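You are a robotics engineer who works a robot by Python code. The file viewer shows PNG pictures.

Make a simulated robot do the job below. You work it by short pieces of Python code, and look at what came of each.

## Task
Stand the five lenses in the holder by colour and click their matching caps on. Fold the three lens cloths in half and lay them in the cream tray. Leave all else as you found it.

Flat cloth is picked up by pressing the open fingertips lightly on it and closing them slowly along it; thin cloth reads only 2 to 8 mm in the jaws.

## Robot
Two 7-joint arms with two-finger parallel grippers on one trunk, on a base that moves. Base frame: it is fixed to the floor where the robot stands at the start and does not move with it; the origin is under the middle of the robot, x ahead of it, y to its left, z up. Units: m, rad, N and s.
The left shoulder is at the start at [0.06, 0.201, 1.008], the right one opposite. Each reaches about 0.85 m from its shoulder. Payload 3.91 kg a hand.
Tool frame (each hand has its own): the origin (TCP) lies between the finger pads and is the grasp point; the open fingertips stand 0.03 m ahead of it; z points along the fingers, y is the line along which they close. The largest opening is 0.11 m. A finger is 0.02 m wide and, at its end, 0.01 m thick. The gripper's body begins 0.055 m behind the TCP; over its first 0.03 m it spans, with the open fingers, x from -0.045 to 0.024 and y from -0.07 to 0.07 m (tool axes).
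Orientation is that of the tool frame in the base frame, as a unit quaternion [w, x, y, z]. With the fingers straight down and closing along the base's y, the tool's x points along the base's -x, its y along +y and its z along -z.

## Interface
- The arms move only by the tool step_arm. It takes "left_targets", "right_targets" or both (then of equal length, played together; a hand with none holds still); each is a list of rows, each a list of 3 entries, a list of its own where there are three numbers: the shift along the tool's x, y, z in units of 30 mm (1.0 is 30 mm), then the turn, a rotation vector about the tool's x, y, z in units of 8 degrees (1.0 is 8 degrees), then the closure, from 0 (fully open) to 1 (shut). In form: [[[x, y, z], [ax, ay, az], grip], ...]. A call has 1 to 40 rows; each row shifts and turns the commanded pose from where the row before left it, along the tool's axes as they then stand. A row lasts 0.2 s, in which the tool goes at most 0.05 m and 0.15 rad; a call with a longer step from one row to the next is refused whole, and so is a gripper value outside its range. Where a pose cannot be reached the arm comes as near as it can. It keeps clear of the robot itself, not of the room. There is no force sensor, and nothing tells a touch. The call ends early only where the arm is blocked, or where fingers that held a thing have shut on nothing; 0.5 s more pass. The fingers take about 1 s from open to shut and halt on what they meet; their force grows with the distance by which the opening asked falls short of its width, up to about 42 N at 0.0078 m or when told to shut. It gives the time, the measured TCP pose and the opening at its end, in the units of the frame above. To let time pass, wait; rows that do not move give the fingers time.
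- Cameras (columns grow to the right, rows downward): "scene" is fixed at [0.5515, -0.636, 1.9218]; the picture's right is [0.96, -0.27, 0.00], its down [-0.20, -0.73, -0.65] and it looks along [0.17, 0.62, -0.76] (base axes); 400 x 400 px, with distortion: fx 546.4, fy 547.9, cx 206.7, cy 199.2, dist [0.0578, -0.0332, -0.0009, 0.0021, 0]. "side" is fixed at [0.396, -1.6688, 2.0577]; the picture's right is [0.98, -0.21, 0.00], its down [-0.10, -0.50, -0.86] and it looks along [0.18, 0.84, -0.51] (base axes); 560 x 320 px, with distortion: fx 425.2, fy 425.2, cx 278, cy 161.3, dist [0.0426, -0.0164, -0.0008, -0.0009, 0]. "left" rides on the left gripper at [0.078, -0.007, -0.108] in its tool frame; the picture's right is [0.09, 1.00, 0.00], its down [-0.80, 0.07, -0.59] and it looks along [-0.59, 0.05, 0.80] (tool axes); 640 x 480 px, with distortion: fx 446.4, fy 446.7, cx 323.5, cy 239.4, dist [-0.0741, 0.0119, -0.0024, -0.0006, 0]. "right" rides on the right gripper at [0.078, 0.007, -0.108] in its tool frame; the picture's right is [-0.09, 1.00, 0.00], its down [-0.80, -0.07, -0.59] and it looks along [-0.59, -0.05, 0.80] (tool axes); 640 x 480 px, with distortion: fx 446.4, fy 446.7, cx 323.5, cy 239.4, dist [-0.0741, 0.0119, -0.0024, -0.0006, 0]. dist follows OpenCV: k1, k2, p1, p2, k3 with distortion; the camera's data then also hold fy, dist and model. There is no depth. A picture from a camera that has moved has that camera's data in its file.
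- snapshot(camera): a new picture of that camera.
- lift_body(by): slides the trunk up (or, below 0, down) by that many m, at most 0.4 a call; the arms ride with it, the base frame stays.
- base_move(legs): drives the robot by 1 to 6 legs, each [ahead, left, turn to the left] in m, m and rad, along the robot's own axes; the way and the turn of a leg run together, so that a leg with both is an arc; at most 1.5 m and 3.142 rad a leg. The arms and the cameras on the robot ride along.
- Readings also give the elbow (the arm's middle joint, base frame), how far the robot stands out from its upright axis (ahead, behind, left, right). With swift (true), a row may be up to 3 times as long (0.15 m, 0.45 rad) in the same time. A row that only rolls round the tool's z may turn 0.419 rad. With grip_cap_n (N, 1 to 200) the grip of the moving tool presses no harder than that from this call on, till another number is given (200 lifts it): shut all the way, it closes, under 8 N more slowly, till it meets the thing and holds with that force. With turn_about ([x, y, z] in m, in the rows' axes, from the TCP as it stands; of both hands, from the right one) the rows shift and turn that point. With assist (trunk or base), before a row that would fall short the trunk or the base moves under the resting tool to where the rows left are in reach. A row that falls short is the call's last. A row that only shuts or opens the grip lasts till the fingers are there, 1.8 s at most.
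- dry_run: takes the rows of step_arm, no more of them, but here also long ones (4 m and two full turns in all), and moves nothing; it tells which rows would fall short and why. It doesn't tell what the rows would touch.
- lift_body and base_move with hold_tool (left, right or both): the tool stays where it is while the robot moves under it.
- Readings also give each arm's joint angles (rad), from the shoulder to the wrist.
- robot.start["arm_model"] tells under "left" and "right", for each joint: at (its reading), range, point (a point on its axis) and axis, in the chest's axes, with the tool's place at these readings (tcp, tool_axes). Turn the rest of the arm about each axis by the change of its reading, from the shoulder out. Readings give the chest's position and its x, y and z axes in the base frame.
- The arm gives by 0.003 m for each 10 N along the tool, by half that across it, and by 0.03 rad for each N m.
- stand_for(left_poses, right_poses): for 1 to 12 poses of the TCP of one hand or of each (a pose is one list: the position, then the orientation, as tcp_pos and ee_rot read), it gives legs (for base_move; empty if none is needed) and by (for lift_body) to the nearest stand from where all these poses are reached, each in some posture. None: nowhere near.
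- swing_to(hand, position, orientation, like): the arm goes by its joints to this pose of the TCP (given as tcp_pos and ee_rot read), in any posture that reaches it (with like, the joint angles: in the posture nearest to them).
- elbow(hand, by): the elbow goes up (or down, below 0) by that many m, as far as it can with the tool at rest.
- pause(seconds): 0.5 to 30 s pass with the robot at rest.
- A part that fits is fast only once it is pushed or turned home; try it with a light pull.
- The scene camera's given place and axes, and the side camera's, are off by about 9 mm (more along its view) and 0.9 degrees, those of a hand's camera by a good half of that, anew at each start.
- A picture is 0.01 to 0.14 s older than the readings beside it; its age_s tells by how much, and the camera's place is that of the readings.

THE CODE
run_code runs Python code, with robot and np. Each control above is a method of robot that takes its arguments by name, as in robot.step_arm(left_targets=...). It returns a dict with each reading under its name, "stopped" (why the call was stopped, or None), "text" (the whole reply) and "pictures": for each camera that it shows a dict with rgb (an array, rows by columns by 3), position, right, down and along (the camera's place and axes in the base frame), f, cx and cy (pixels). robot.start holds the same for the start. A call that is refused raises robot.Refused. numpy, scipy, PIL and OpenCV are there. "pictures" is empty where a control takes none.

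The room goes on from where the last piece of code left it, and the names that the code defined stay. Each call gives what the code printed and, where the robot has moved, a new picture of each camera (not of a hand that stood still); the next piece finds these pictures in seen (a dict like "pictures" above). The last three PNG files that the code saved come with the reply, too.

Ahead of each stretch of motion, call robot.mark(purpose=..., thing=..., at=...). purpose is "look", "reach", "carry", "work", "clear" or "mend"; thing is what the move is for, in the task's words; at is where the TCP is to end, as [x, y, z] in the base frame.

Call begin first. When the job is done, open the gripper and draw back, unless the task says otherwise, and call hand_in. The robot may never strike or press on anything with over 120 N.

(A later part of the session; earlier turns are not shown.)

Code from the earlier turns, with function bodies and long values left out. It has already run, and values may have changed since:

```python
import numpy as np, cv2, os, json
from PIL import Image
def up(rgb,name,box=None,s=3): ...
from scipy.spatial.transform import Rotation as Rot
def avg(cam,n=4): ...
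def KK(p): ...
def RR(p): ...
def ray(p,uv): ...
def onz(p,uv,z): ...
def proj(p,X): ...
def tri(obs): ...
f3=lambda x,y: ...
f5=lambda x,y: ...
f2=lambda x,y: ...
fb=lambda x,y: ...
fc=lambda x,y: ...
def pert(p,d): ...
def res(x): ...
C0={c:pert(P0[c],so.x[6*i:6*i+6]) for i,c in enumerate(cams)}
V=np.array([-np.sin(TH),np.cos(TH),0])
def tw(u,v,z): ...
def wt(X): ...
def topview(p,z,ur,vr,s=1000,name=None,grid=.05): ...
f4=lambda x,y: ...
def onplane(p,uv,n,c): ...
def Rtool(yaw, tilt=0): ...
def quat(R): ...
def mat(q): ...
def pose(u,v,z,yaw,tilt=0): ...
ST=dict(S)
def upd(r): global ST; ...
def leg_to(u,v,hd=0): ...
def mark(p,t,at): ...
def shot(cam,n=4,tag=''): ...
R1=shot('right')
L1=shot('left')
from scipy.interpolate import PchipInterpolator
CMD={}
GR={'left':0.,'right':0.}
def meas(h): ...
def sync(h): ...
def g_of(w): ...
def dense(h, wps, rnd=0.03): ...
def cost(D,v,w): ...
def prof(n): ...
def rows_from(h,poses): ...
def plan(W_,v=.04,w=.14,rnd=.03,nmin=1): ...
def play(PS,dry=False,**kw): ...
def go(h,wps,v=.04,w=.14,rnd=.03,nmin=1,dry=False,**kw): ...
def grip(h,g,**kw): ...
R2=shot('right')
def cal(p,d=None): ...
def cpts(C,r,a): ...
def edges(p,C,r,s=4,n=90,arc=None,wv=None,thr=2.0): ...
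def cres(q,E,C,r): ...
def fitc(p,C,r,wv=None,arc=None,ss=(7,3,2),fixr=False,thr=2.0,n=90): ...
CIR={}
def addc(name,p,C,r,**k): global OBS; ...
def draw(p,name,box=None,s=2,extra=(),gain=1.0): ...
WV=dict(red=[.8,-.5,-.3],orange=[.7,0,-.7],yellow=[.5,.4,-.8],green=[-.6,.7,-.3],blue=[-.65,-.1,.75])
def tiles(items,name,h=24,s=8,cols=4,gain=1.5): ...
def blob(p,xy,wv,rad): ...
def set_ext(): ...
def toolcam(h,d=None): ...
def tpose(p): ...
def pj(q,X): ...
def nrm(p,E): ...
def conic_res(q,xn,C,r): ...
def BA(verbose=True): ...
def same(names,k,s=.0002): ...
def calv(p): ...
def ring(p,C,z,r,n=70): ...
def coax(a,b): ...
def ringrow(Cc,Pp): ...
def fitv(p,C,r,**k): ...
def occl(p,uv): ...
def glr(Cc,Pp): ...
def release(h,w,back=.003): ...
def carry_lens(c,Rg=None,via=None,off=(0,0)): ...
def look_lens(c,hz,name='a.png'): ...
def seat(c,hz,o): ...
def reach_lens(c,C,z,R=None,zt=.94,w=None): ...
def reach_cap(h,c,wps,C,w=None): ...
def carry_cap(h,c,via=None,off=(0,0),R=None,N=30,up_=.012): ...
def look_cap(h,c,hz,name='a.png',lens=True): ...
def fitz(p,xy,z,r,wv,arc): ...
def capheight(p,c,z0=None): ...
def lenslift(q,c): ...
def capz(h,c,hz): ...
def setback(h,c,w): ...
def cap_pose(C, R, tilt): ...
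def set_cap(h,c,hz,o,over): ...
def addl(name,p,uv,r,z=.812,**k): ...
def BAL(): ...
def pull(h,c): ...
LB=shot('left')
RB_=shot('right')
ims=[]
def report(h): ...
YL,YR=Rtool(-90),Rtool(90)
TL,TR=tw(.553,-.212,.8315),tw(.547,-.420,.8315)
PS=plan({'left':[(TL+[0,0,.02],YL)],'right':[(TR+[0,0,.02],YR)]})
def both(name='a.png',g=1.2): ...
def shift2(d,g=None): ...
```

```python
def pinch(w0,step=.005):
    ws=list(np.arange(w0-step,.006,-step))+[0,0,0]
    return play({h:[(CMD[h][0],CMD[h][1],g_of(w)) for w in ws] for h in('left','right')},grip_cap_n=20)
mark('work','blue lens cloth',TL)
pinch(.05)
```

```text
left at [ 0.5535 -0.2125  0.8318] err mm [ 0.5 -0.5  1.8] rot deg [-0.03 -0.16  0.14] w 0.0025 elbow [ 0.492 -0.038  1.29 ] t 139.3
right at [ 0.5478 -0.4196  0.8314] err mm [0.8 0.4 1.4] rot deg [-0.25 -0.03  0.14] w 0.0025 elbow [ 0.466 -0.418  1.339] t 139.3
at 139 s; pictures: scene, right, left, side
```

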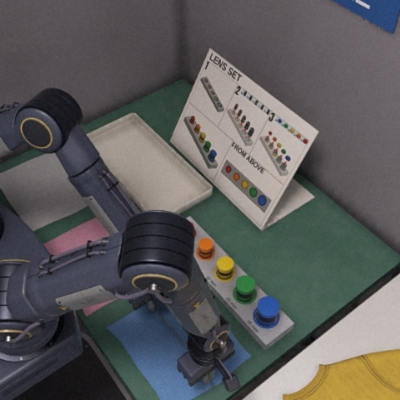

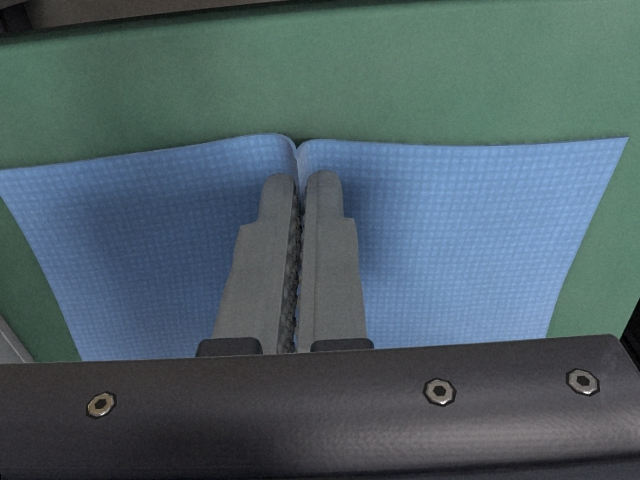

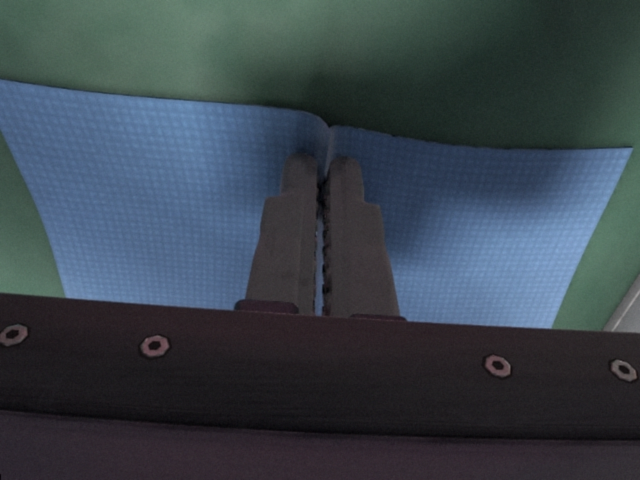

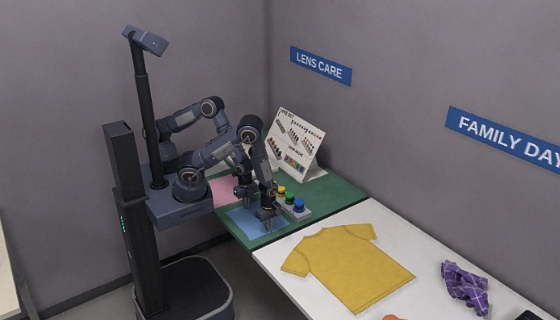

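```python
a,b=shot('left',2),shot('right',2)
print('left view',wt(onz(cal(a),[(0,95),(633,147),(63,295),(553,326)],.8025)))
print('right view',wt(onz(cal(b),[(0,190),(629,137),(78,358),(548,337)],.8025)))
mark('work','blue lens cloth',TL+[0,0,.145])
PS=plan({h:[(CMD[h][0]+[0,0,.145],)] for h in('left','right')},v=.018)
play(PS)
s=shot('side',4);up(s['rgb'],'a.png',(190,130,330,260),8)
```

```text
left view [[ 0.4494 -0.1901  0.8025]
 [ 0.658  -0.1889  0.8025]
 [ 0.4478 -0.2772  0.8025]
 [ 0.6652 -0.2765  0.8025]]
right view [[ 0.6543 -0.4319  0.8025]
 [ 0.4404 -0.4347  0.8025]
 [ 0.6646 -0.3404  0.8025]
 [ 0.4457 -0.3384  0.8025]]
left at [ 0.5531 -0.2125  0.9751] err mm [ 0.1 -0.5  0.1] rot deg [ 0.1   0.06 -0.02] w 0.0025 elbow [0.464 0.022 1.37 ] t 141.6
right at [ 0.5468 -0.4198  0.9749] err mm [-0.2  0.2 -0.1] rot deg [-0.06  0.1  -0.02] w 0.0025 elbow [ 0.352 -0.376  1.422] t 141.6
at 143 s; pictures: scene, right, left, side, a.png
```

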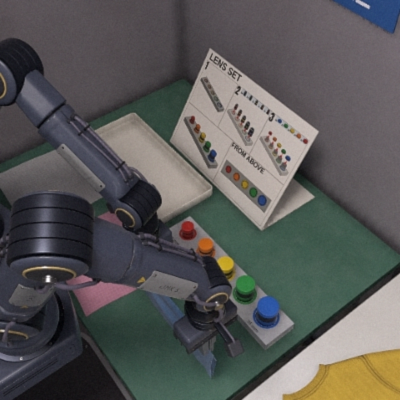

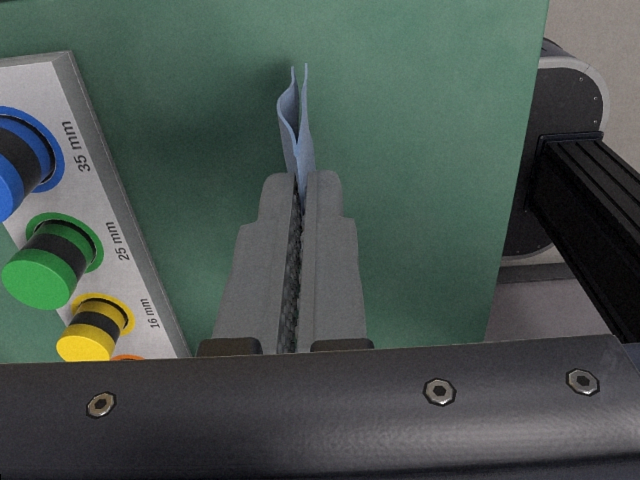

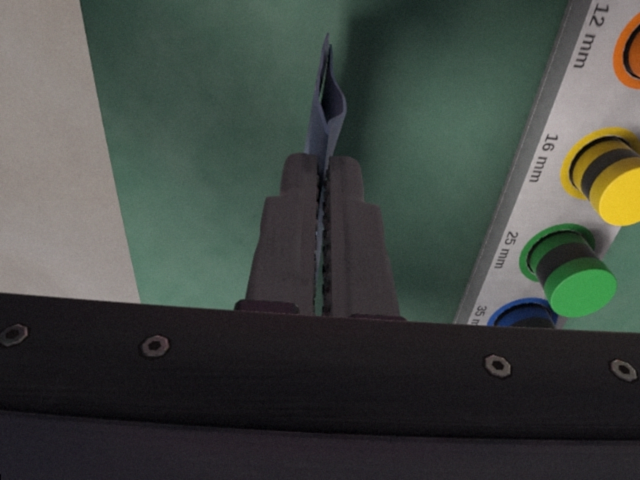

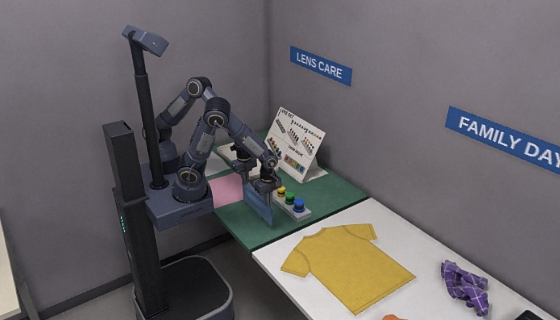

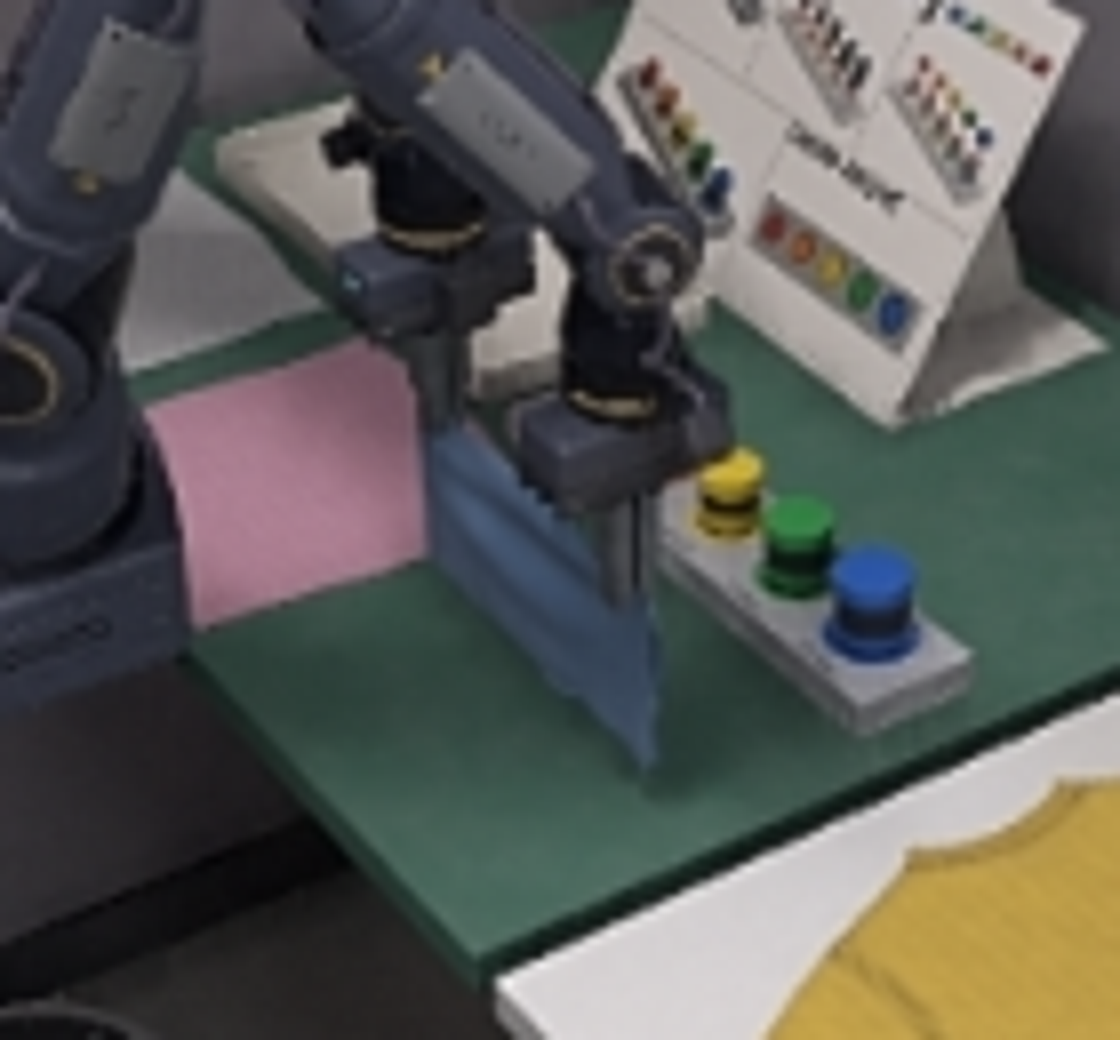

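```python
YAW={'left':-90,'right':90}
def lean(h,th): return Rot.from_rotvec(-np.radians(th)*V).as_matrix()@Rtool(YAW[h])
print(wt(lean('left',30)[:,2]))
def pair(pts,half,g=None):
    # pts: (u,v,z of the fingertips' middle, lean)
    return {h:[(tw(u,v+s*half,z)-lean(h,th)[:,2]*.03,lean(h,th),g) for u,v,z,th in pts] for h,s in(('left',1),('right',-1))}
def plan2(W_,v=.03,w=.1,rnd=.03,nmin=1):
    # both hands in step: the same share of each leg at each row
    DD={h:dense(h,wp,rnd) for h,wp in W_.items()};c=np.max([np.diff(cost(D[0],v,w)) for D in DD.values()],0);c=np.r_[0,np.cumsum(c)];n=nmin
    while prof(n)[1]<c[-1]: n+=1
    s=prof(n)[0]*c[-1];out={}
    for h,(D,R0) in DD.items():
        Y=np.array([np.interp(s,c,D[:,k]) for k in range(7)]).T
        out[h]=[(y[:3],Rot.from_rotvec(y[3:6]).as_matrix()@R0,y[6]) for y in Y]
    return out
half=.104;VC=.16
PS=plan2(pair([(.67,.0,.99,4),(.84,VC,.97,12),(.864,VC,.937,15)],half),v=.03,rnd=.06)
print(len(PS['left']));r=play(PS,dry=True)
```

```text
[ 0.5   -0.    -0.866]
22
every row is in reach
at 143 s; pictures: scene, side
```

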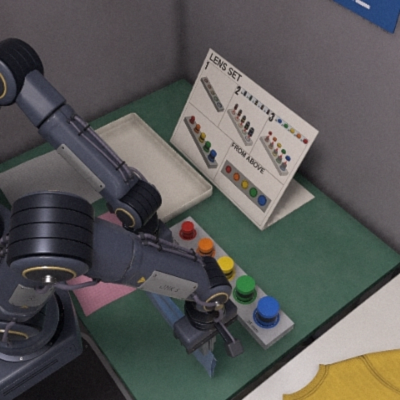

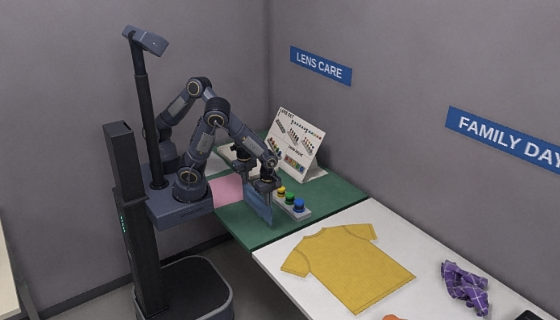

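```python
def lay_pts(vc,dz=0): return [(.857,vc,.913+dz,19),(.832,vc,.897+dz,24),(.748,vc,.818+dz,35)]
ex=pair(lay_pts(VC),half,1.0)
play({h:PS[h]+ex[h] for h in PS},dry=True)
mark('carry','blue lens cloth',ex['left'][-1][0]);play(PS)
s=shot('side',4);up(s['rgb'],'a.png',(190,100,330,230),8)
```

```text
every row is in reach
left at [0.8555 0.264  0.9653] err mm [-0.8  0.  -0.7] rot deg [ 0.08 -0.27  0.03] w 0.0025 elbow [0.539 0.284 1.338] t 148.3
right at [0.8557 0.0555 0.9658] err mm [-0.5 -0.5 -0.2] rot deg [-0.16  0.12 -0.1 ] w 0.0025 elbow [ 0.586 -0.142  1.278] t 148.3
at 149 s; pictures: scene, right, left, side, a.png
```

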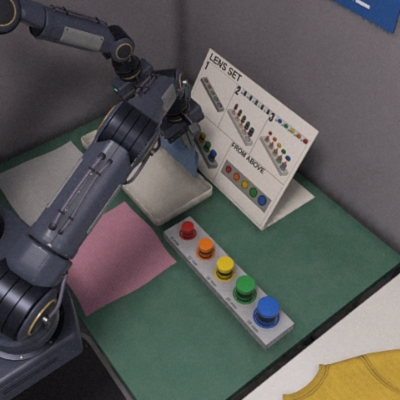

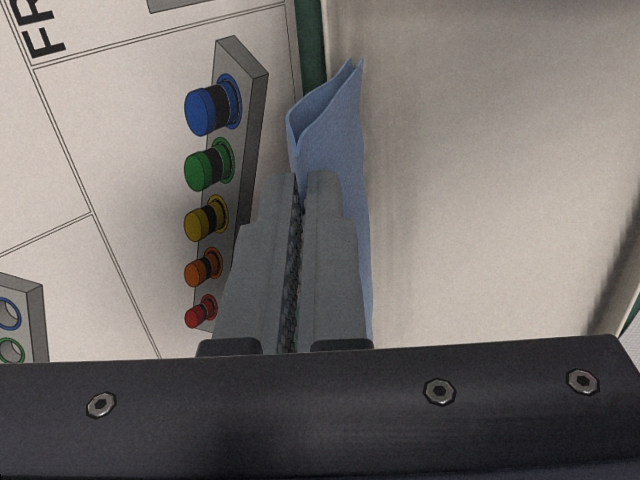

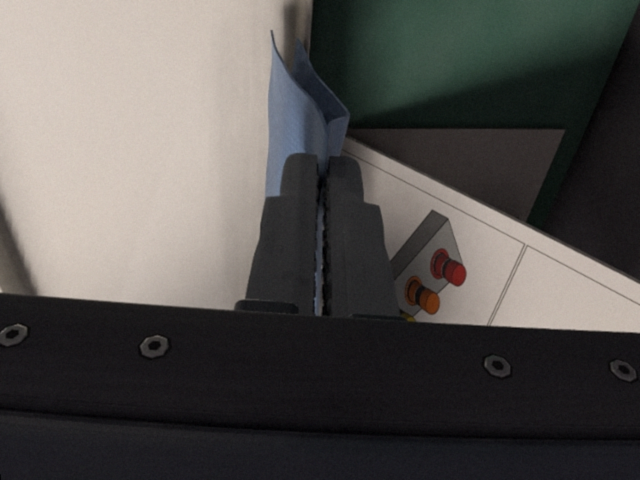

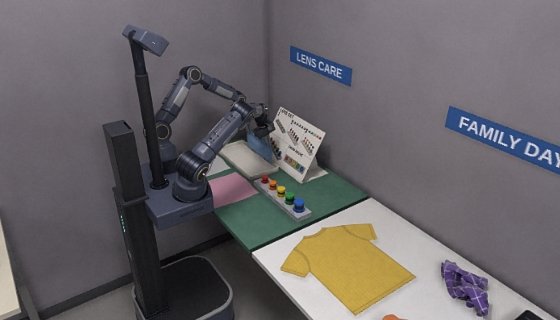

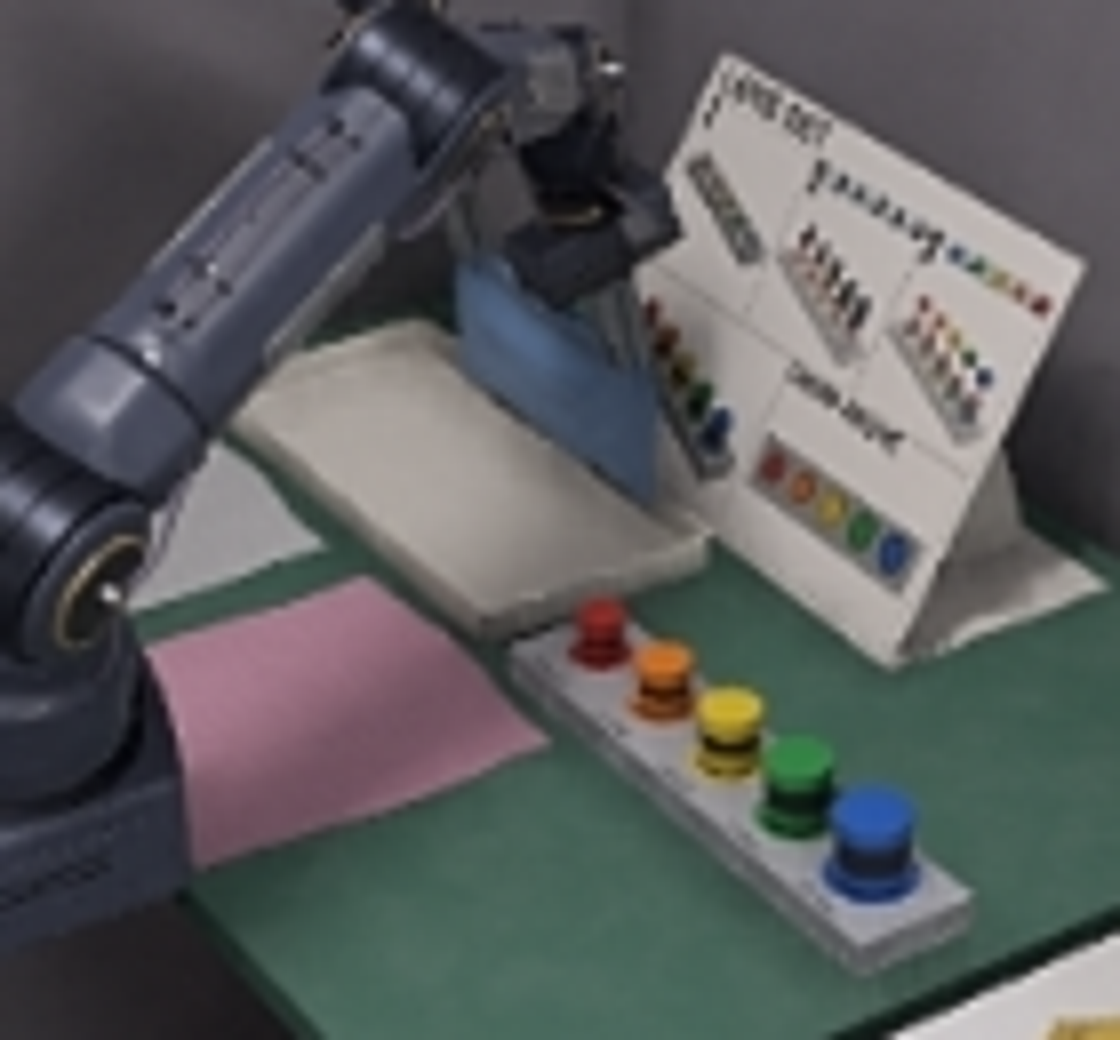

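```python
PS=plan2(pair(lay_pts(VC),half),v=.014,rnd=.015);print(len(PS['left']));play(PS)
s=shot('side',4);up(s['rgb'],'a.png',(190,100,330,230),8)
```

```text
15
left at [0.7298 0.2638 0.8424] err mm [-1.  -0.2 -0.2] rot deg [-0.06 -0.08  0.2 ] w 0.0025 elbow [0.568 0.234 1.319] t 152.2
right at [0.7303 0.0556 0.8431] err mm [-0.5 -0.4  0.5] rot deg [-0.33  0.13  0.12] w 0.0025 elbow [0.468 0.022 1.288] t 152.2
at 152 s; pictures: scene, right, left, side, a.png
```

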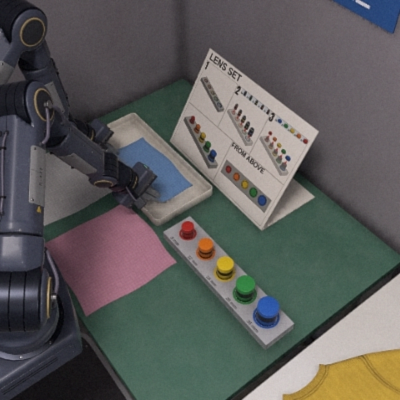

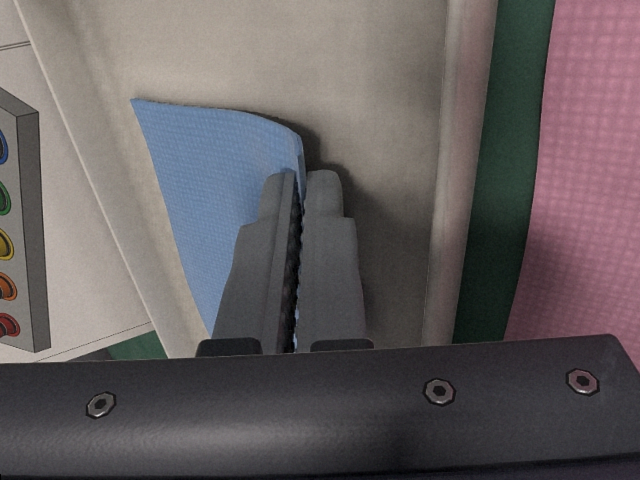

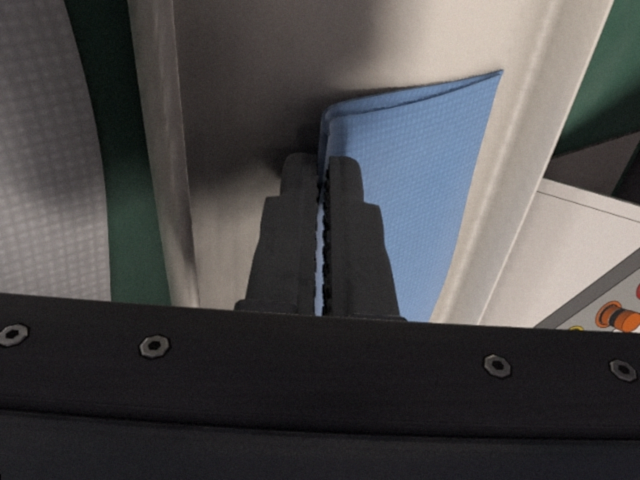

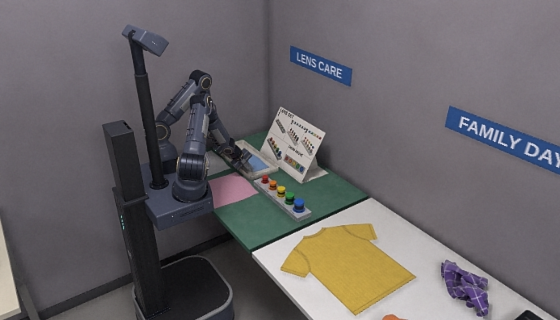

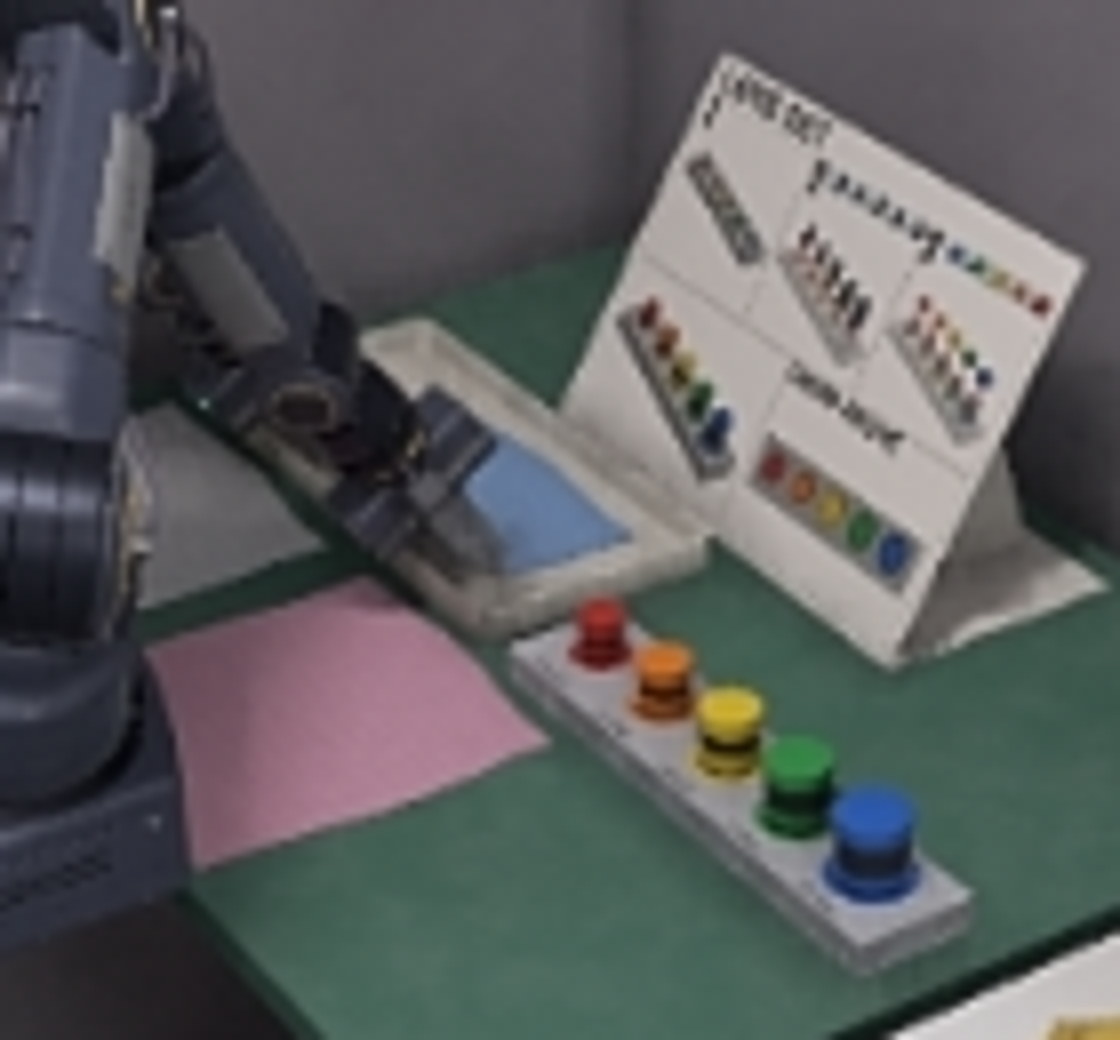

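```python
def let_go(thing,w=.015,back=.07):
    mark('clear',thing,CMD['left'][0]-CMD['left'][1][:,2]*back)
    PS={}
    for h in('left','right'):
        p,R=CMD[h];z=R[:,2]
        PS[h]=[(p+[0,0,.002],R,g_of(w)),(p+[0,0,.002],R,g_of(w))]+[(p+[0,0,.002]-z*d,R,g_of(w)) for d in(.005,.013,.024,.04,.058,back)]
    return play(PS)
let_go('blue lens cloth')
s=shot('side',4);up(s['rgb'],'a.png',(190,100,330,230),8)
```

```text
left at [0.6897 0.2635 0.9012] err mm [-1.  -0.5 -0.7] rot deg [-0.24 -0.07  0.25] w 0.0146 elbow [0.516 0.239 1.377] t 154.3
right at [0.6903 0.0552 0.9013] err mm [-0.4 -0.8 -0.6] rot deg [ 0.02 -0.2   0.16] w 0.0146 elbow [ 0.433 -0.     1.345] t 154.3
at 154 s; pictures: scene, right, left, side, a.png
```

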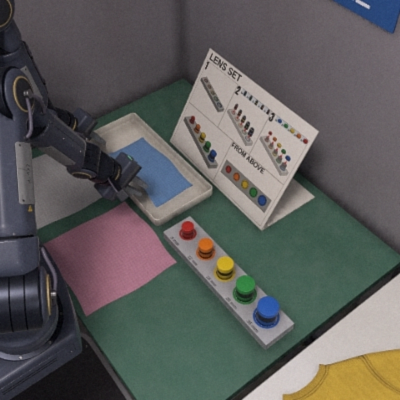

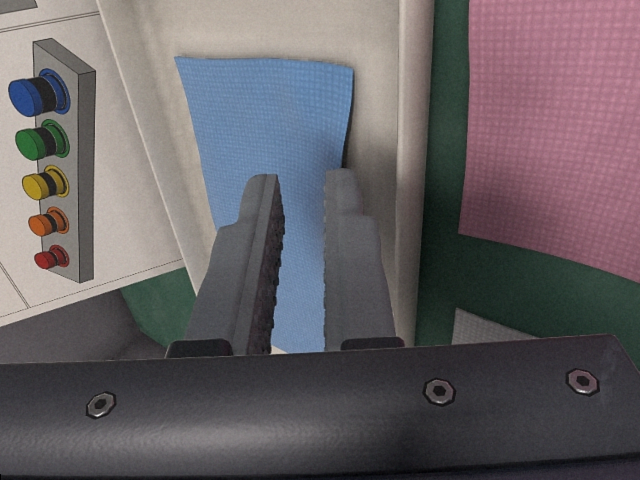

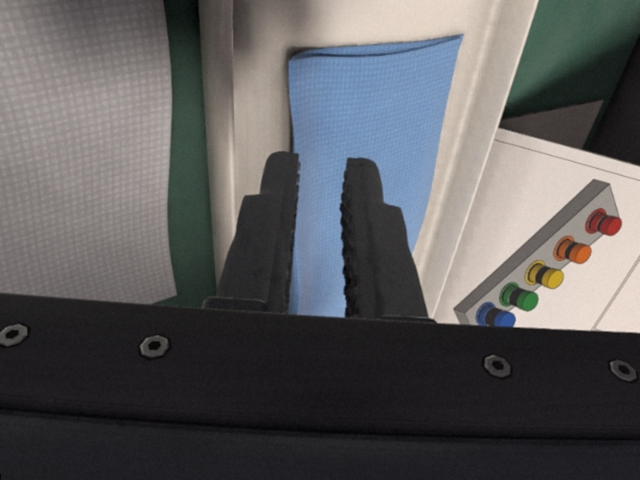

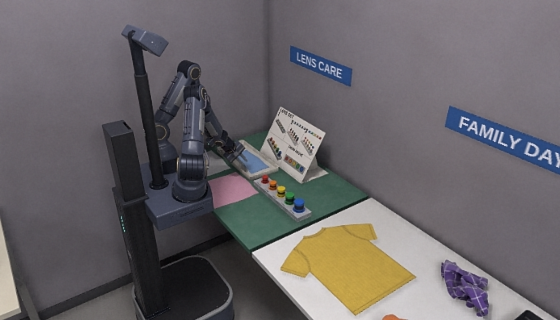

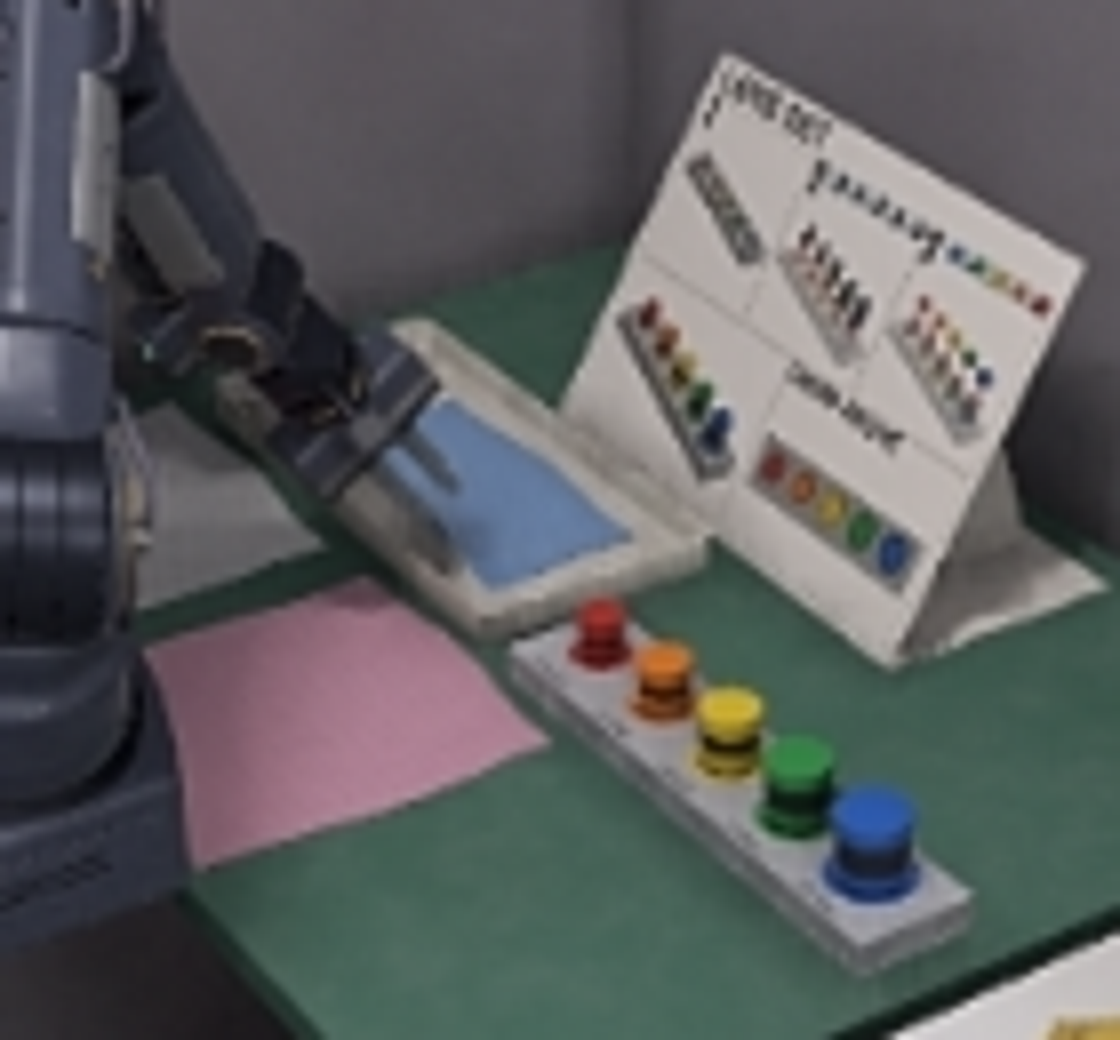

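```python
a,b=shot('left',2),shot('right',2)
print('blue in tray',wt(onz(cal(a),[(288,58),(463,35)],.809)),wt(onz(cal(b),[(175,57),(354,67)],.809)))
print('pink A, grey B',wt(onz(cal(b),[(459,234),(455,307)],.8025)),wt(onz(cal(a),[(176,294)],.8025)))
def reach_cloth(thing,TL,TR,RL_,RR_,w=.05,via=None,dry=False):
    W_={'left':(via or {}).get('left',[])+[(TL+[0,0,.05],RL_,g_of(w)),(TL+[0,0,.018],)],'right':(via or {}).get('right',[])+[(TR+[0,0,.05],RR_,g_of(w)),(TR+[0,0,.018],)]}
    PS=plan2(W_,v=.035,w=.14)
    for h,T,R in(('left',TL,RL_),('right',TR,RR_)): PS[h]+=[(T+[0,0,dz],R,g_of(w)) for dz in(.009,.004,0)]
    r=play(PS,dry=True)
    if dry or 'every row' not in r['text']: return PS
    mark('reach',thing,TL);play(PS)
TL,TR=tw(.5535,.088,.8305),tw(.5475,-.1195,.8302)
reach_cloth('pink lens cloth',TL,TR,YL,YR)
```

```text
blue in tray [[0.7337 0.2849 0.809 ]
 [0.8523 0.2906 0.809 ]] [[0.854  0.0382 0.809 ]
 [0.7291 0.0323 0.809 ]]
pink A, grey B [[0.6761 0.1084 0.8025]
 [0.6729 0.1576 0.8025]] [0.6721 0.1626 0.8025]
every row is in reach
left at [0.5527 0.0865 0.8317] err mm [-0.8 -1.5  1.2] rot deg [-0.1  -0.06  0.14] w 0.0484 elbow [0.534 0.094 1.349] t 157.2
right at [ 0.5473 -0.1213  0.8316] err mm [-0.2 -1.8  1.4] rot deg [-0.13 -0.22  0.14] w 0.0484 elbow [ 0.543 -0.158  1.347] t 157.2
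at 157 s; pictures: scene, right, left, side
```

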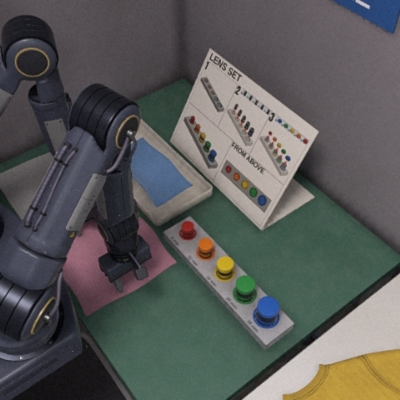

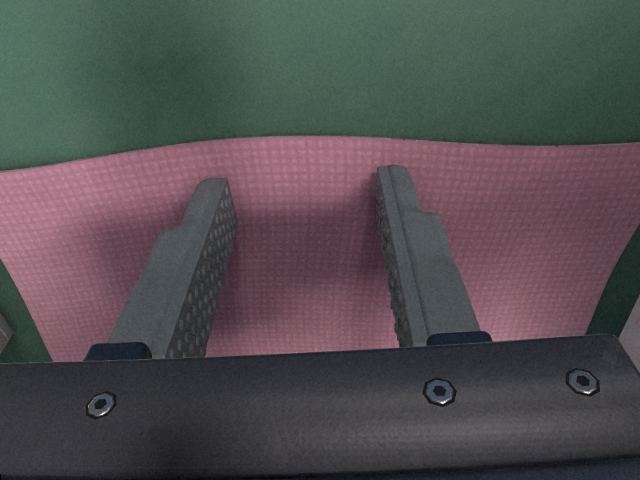

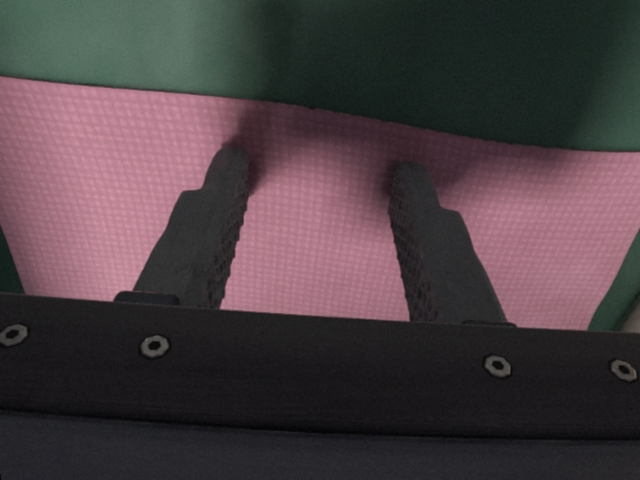

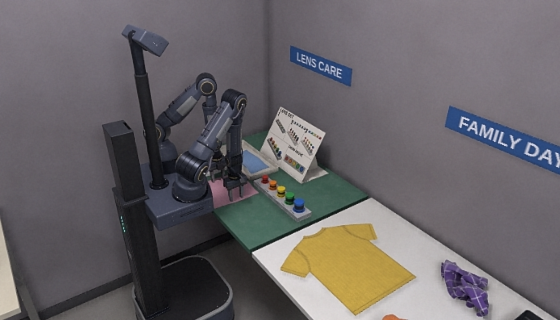

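```python
mark('work','pink lens cloth',TL+[0,0,.145])
pinch(.05)
a,b=shot('left',2),shot('right',2);up(np.hstack([a['rgb'][:380],b['rgb'][:380]]),'b.png',None,1)
if 0.0012<ST['left_grip_width']<.009 and 0.0012<ST['right_grip_width']<.009:
    play(plan({h:[(CMD[h][0]+[0,0,.145],)] for h in('left','right')},v=.018))
s=shot('side',4);up(s['rgb'],'a.png',(170,110,310,240),8)
```

```text
left at [0.5523 0.0864 0.8316] err mm [-1.2 -1.6  1.1] rot deg [ 0.06 -0.1   0.3 ] w 0.0025 elbow [0.533 0.092 1.349] t 163.1
right at [ 0.5469 -0.1212  0.8315] err mm [-0.6 -1.7  1.3] rot deg [-0.22  0.13  0.14] w 0.0025 elbow [ 0.545 -0.165  1.346] t 163.1
left at [0.5521 0.0873 0.975 ] err mm [-1.4 -0.7 -0.5] rot deg [0.1  0.06 0.3 ] w 0.0025 elbow [0.404 0.157 1.447] t 166.3
right at [ 0.5475 -0.1199  0.9744] err mm [ 0.  -0.4 -0.8] rot deg [-0.1   0.35  0.14] w 0.0025 elbow [ 0.447 -0.293  1.42 ] t 166.3
at 167 s; pictures: scene, right, left, side, b.png, a.png
```

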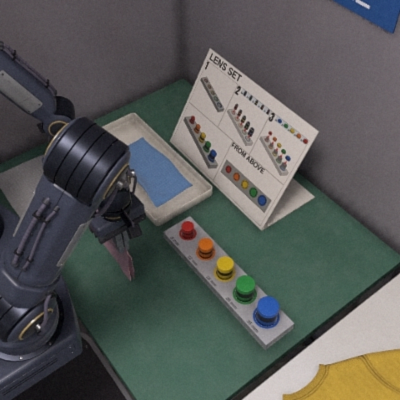

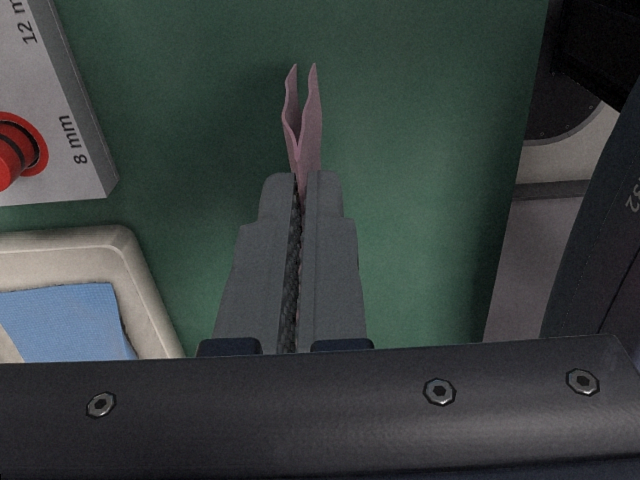

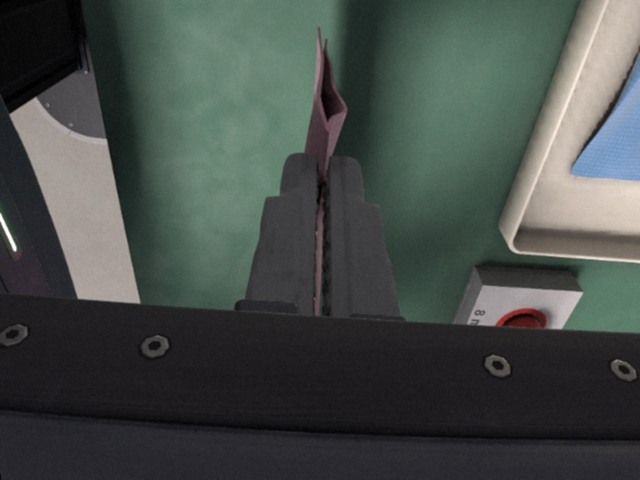

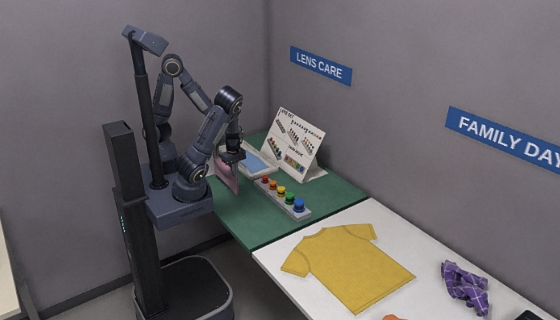

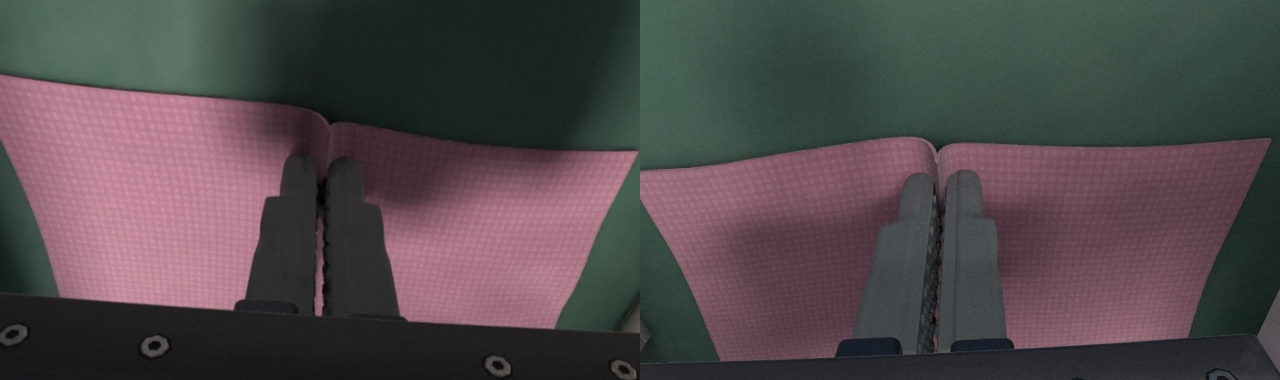

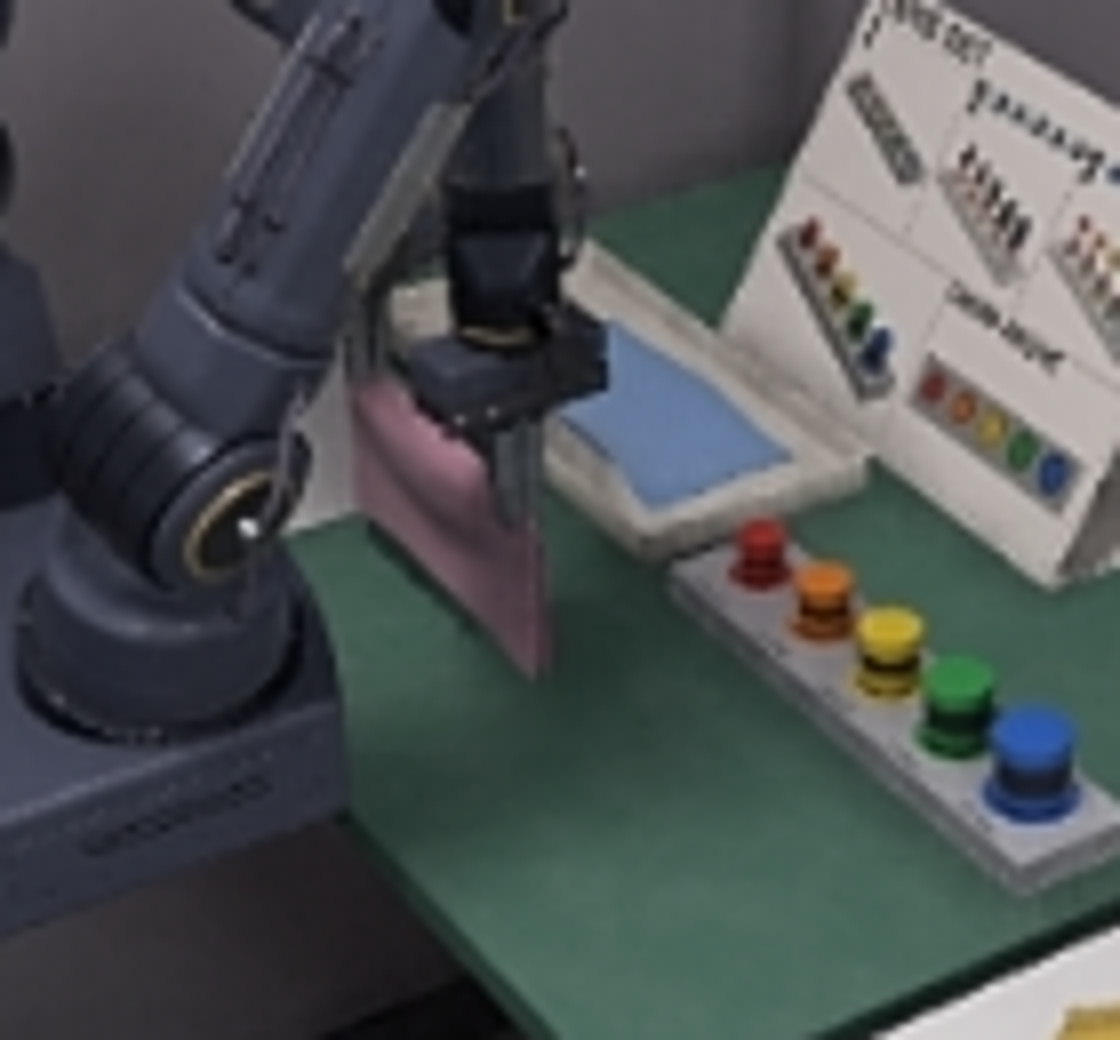

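```python
VC=.178
def lay_pts(vc,dz=0,du=0): return [(.857+du*.5,vc,.913+dz,19),(.832+du,vc,.897+dz,24),(.748+du,vc,.818+dz,35)]
PS=plan2(pair([(.66,.11,.975,4),(.83,VC,.965,12),(.864,VC,.940,15)],half),v=.03,rnd=.06)
ex=pair(lay_pts(VC,.005,.003),half,1.0)
r=play({h:PS[h]+ex[h] for h in PS},dry=True)
if 'every row' in r['text']:
    mark('carry','pink lens cloth',ex['left'][-1][0]);play(PS)
    play(plan2(pair(lay_pts(VC,.005,.003),half),v=.014,rnd=.015))
s=shot('side',4);up(s['rgb'],'a.png',(190,100,330,230),8)
```

```text
every row is in reach
left at [0.8551 0.2831 0.9696] err mm [-1.1  1.1  0.6] rot deg [-0.06 -0.08  0.17] w 0.0025 elbow [0.545 0.24  1.347] t 171.0
right at [0.8559 0.074  0.9693] err mm [-0.4  0.   0.3] rot deg [0.22 0.11 0.21] w 0.0025 elbow [ 0.586 -0.13   1.271] t 171.0
left at [0.7327 0.2818 0.8479] err mm [-1.1 -0.2  0.3] rot deg [0.03 0.24 0.13] w 0.0025 elbow [0.537 0.325 1.317] t 174.8
right at [0.7339 0.0736 0.8478] err mm [ 0.1 -0.4  0.2] rot deg [-0.15  0.12  0.07] w 0.0025 elbow [0.471 0.02  1.289] t 174.8
at 177 s; pictures: scene, right, left, side, a.png
```

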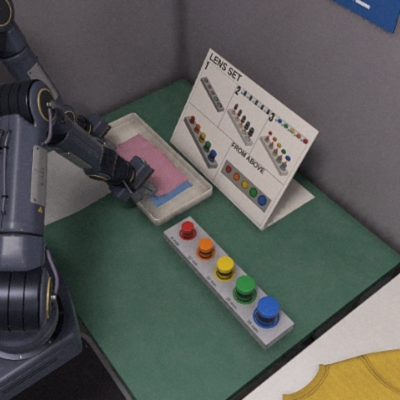

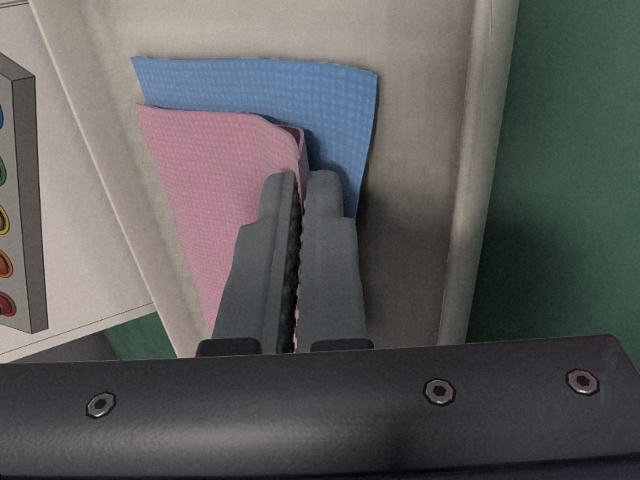

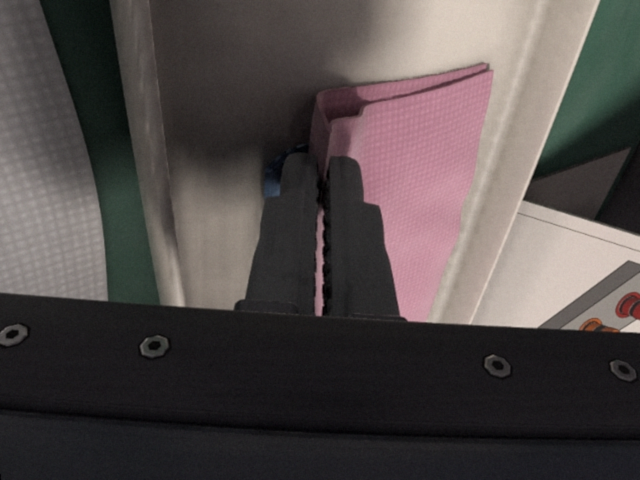

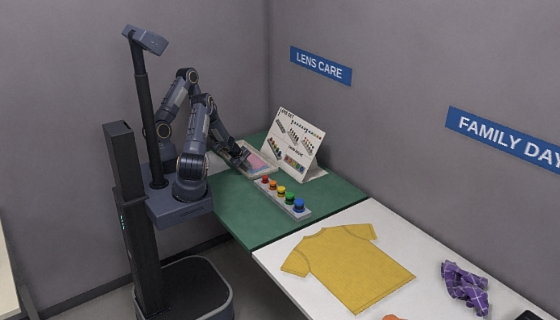

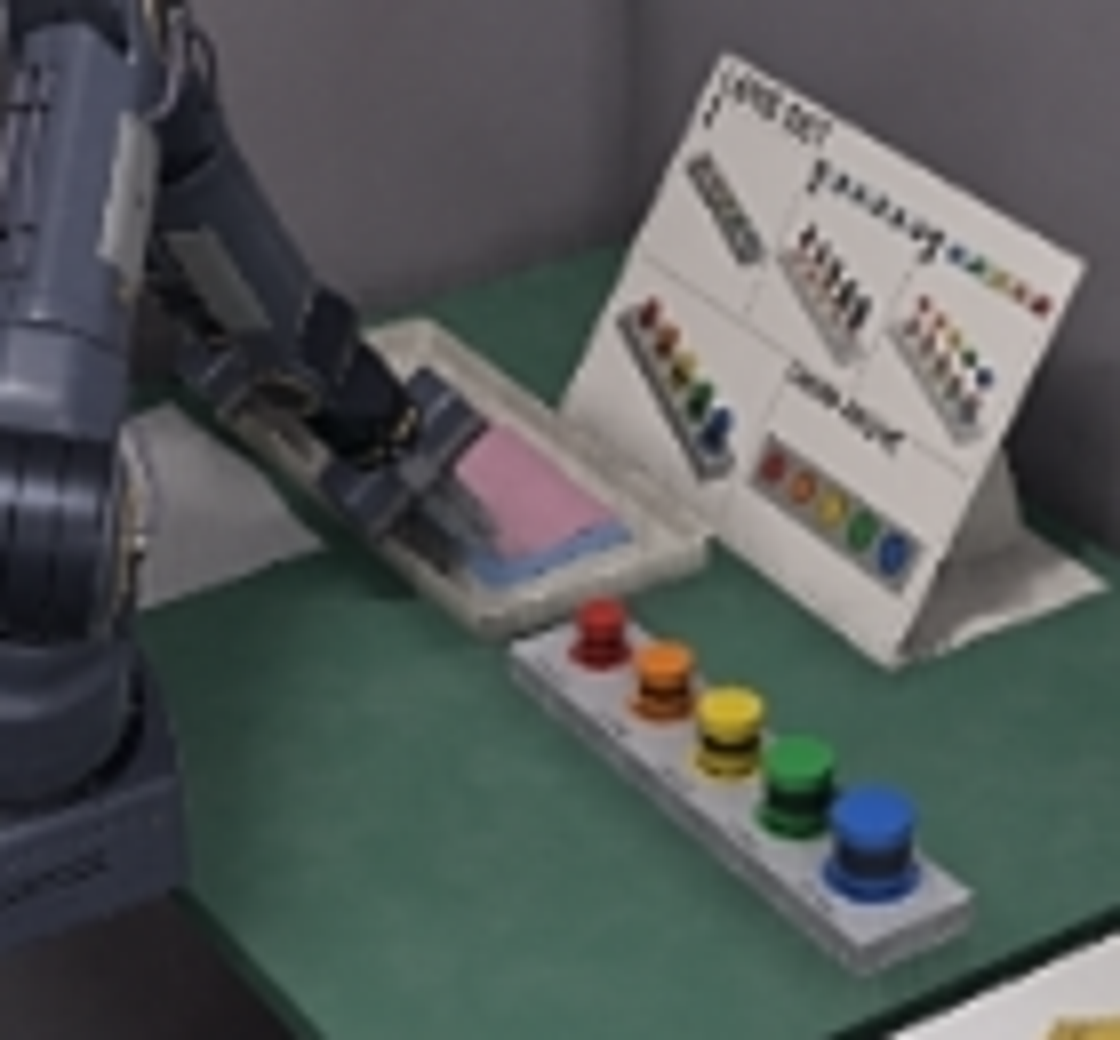

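```python
for h in('left','right'):
    pass
def let_go(thing,w=.015,back=.07,du=-.004):
    mark('clear',thing,CMD['left'][0]-CMD['left'][1][:,2]*back)
    PS={}
    for h in('left','right'):
        p,R=CMD[h];z=R[:,2];p=p+tw(du,0,.002)
        PS[h]=[(p-[0,0,.002],R,1.0),(p,R,g_of(w)),(p,R,g_of(w))]+[(p-z*d,R,g_of(w)) for d in(.005,.013,.024,.04,.058,back)]
    return play(PS)
r=let_go('pink lens cloth');print(r['text'])
a,b=shot('left',2),shot('right',2);up(np.hstack([a['rgb'][:380],b['rgb'][:380]]),'b.png',None,1)
# rows with a half turn of the left hand
def path_rows(h,keys,n):
    # keys: (share,u,v,z of TCP,yaw,lean,width)
    K=np.array(keys,float);f=PchipInterpolator(K[:,0],K[:,1:]);out=[]
    for s in prof(n)[0]:
        u,v,z,yw,th,w=f(min(s,1));out.append((tw(u,v,z),Rot.from_rotvec(-np.radians(th)*V).as_matrix()@Rtool(yw),g_of(w)))
    return out
pl,pr=wt(CMD['left'][0]),wt(CMD['right'][0])
PS={'left':path_rows('left',[(0,*pl,-90,35,.015),(.5,.63,.315,.925,0,15,.035),(1,.5535,.362,.90,90,0,.05)],26),
    'right':path_rows('right',[(0,*pr,90,35,.015),(.5,.63,.105,.915,90,15,.035),(1,.5475,.16,.90,90,0,.05)],26)}
r=play(PS,dry=True)
```

```text
left at [0.688  0.282  0.9067] err mm [-1.6  0.  -0.2] rot deg [-0.33 -0.13  0.22] w 0.0146 elbow [0.482 0.324 1.373] t 179.4
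right at [0.6888 0.0736 0.9068] err mm [-0.9 -0.4 -0.1] rot deg [-0.21  0.21  0.05] w 0.0146 elbow [ 0.438 -0.007  1.348] t 179.4
t: 179.4
left_tcp_pos: [0.5259, 0.5257, 0.9067]
left_ee_rot: [0.169, 0.526, 0.795, 0.25]
left_grip_width: 0.0146
left_joint angles: [0.253, 0.613, -0.154, 2.197, -0.059, -0.356, -1.96]
left_elbow: [0.32, 0.485, 1.373]
right_tcp_pos: [0.607, 0.3337, 0.9068]
right_ee_rot: [-0.248, 0.795, -0.528, 0.167]
right_grip_width: 0.0146
right_joint angles: [-1.084, 1.169, -0.421, 1.794, -1.323, 0.302, 0.541]
right_elbow: [0.407, 0.163, 1.348]
left joints allow a turn about the tool's z of: [2.269, -6.283]
right joints allow a turn about the tool's z of: [4.712, -3.491]
trunk travel left (down, up): [-0.572, 0.018]
robot x, y, heading: [0.2233, 0.0684, 0.394]
stands out: [0.49, 0.29, 0.41, 0.3]
chest position: [0.2231, 0.076, 1.1291]
chest axes: [[0.9237, 0.3831, -0.0017], [-0.3831, 0.9237, -0.0013], [0.0011, 0.0018, 1.0]]
every row is in reach
at 179 s; pictures: scene, right, left, side, b.png
```

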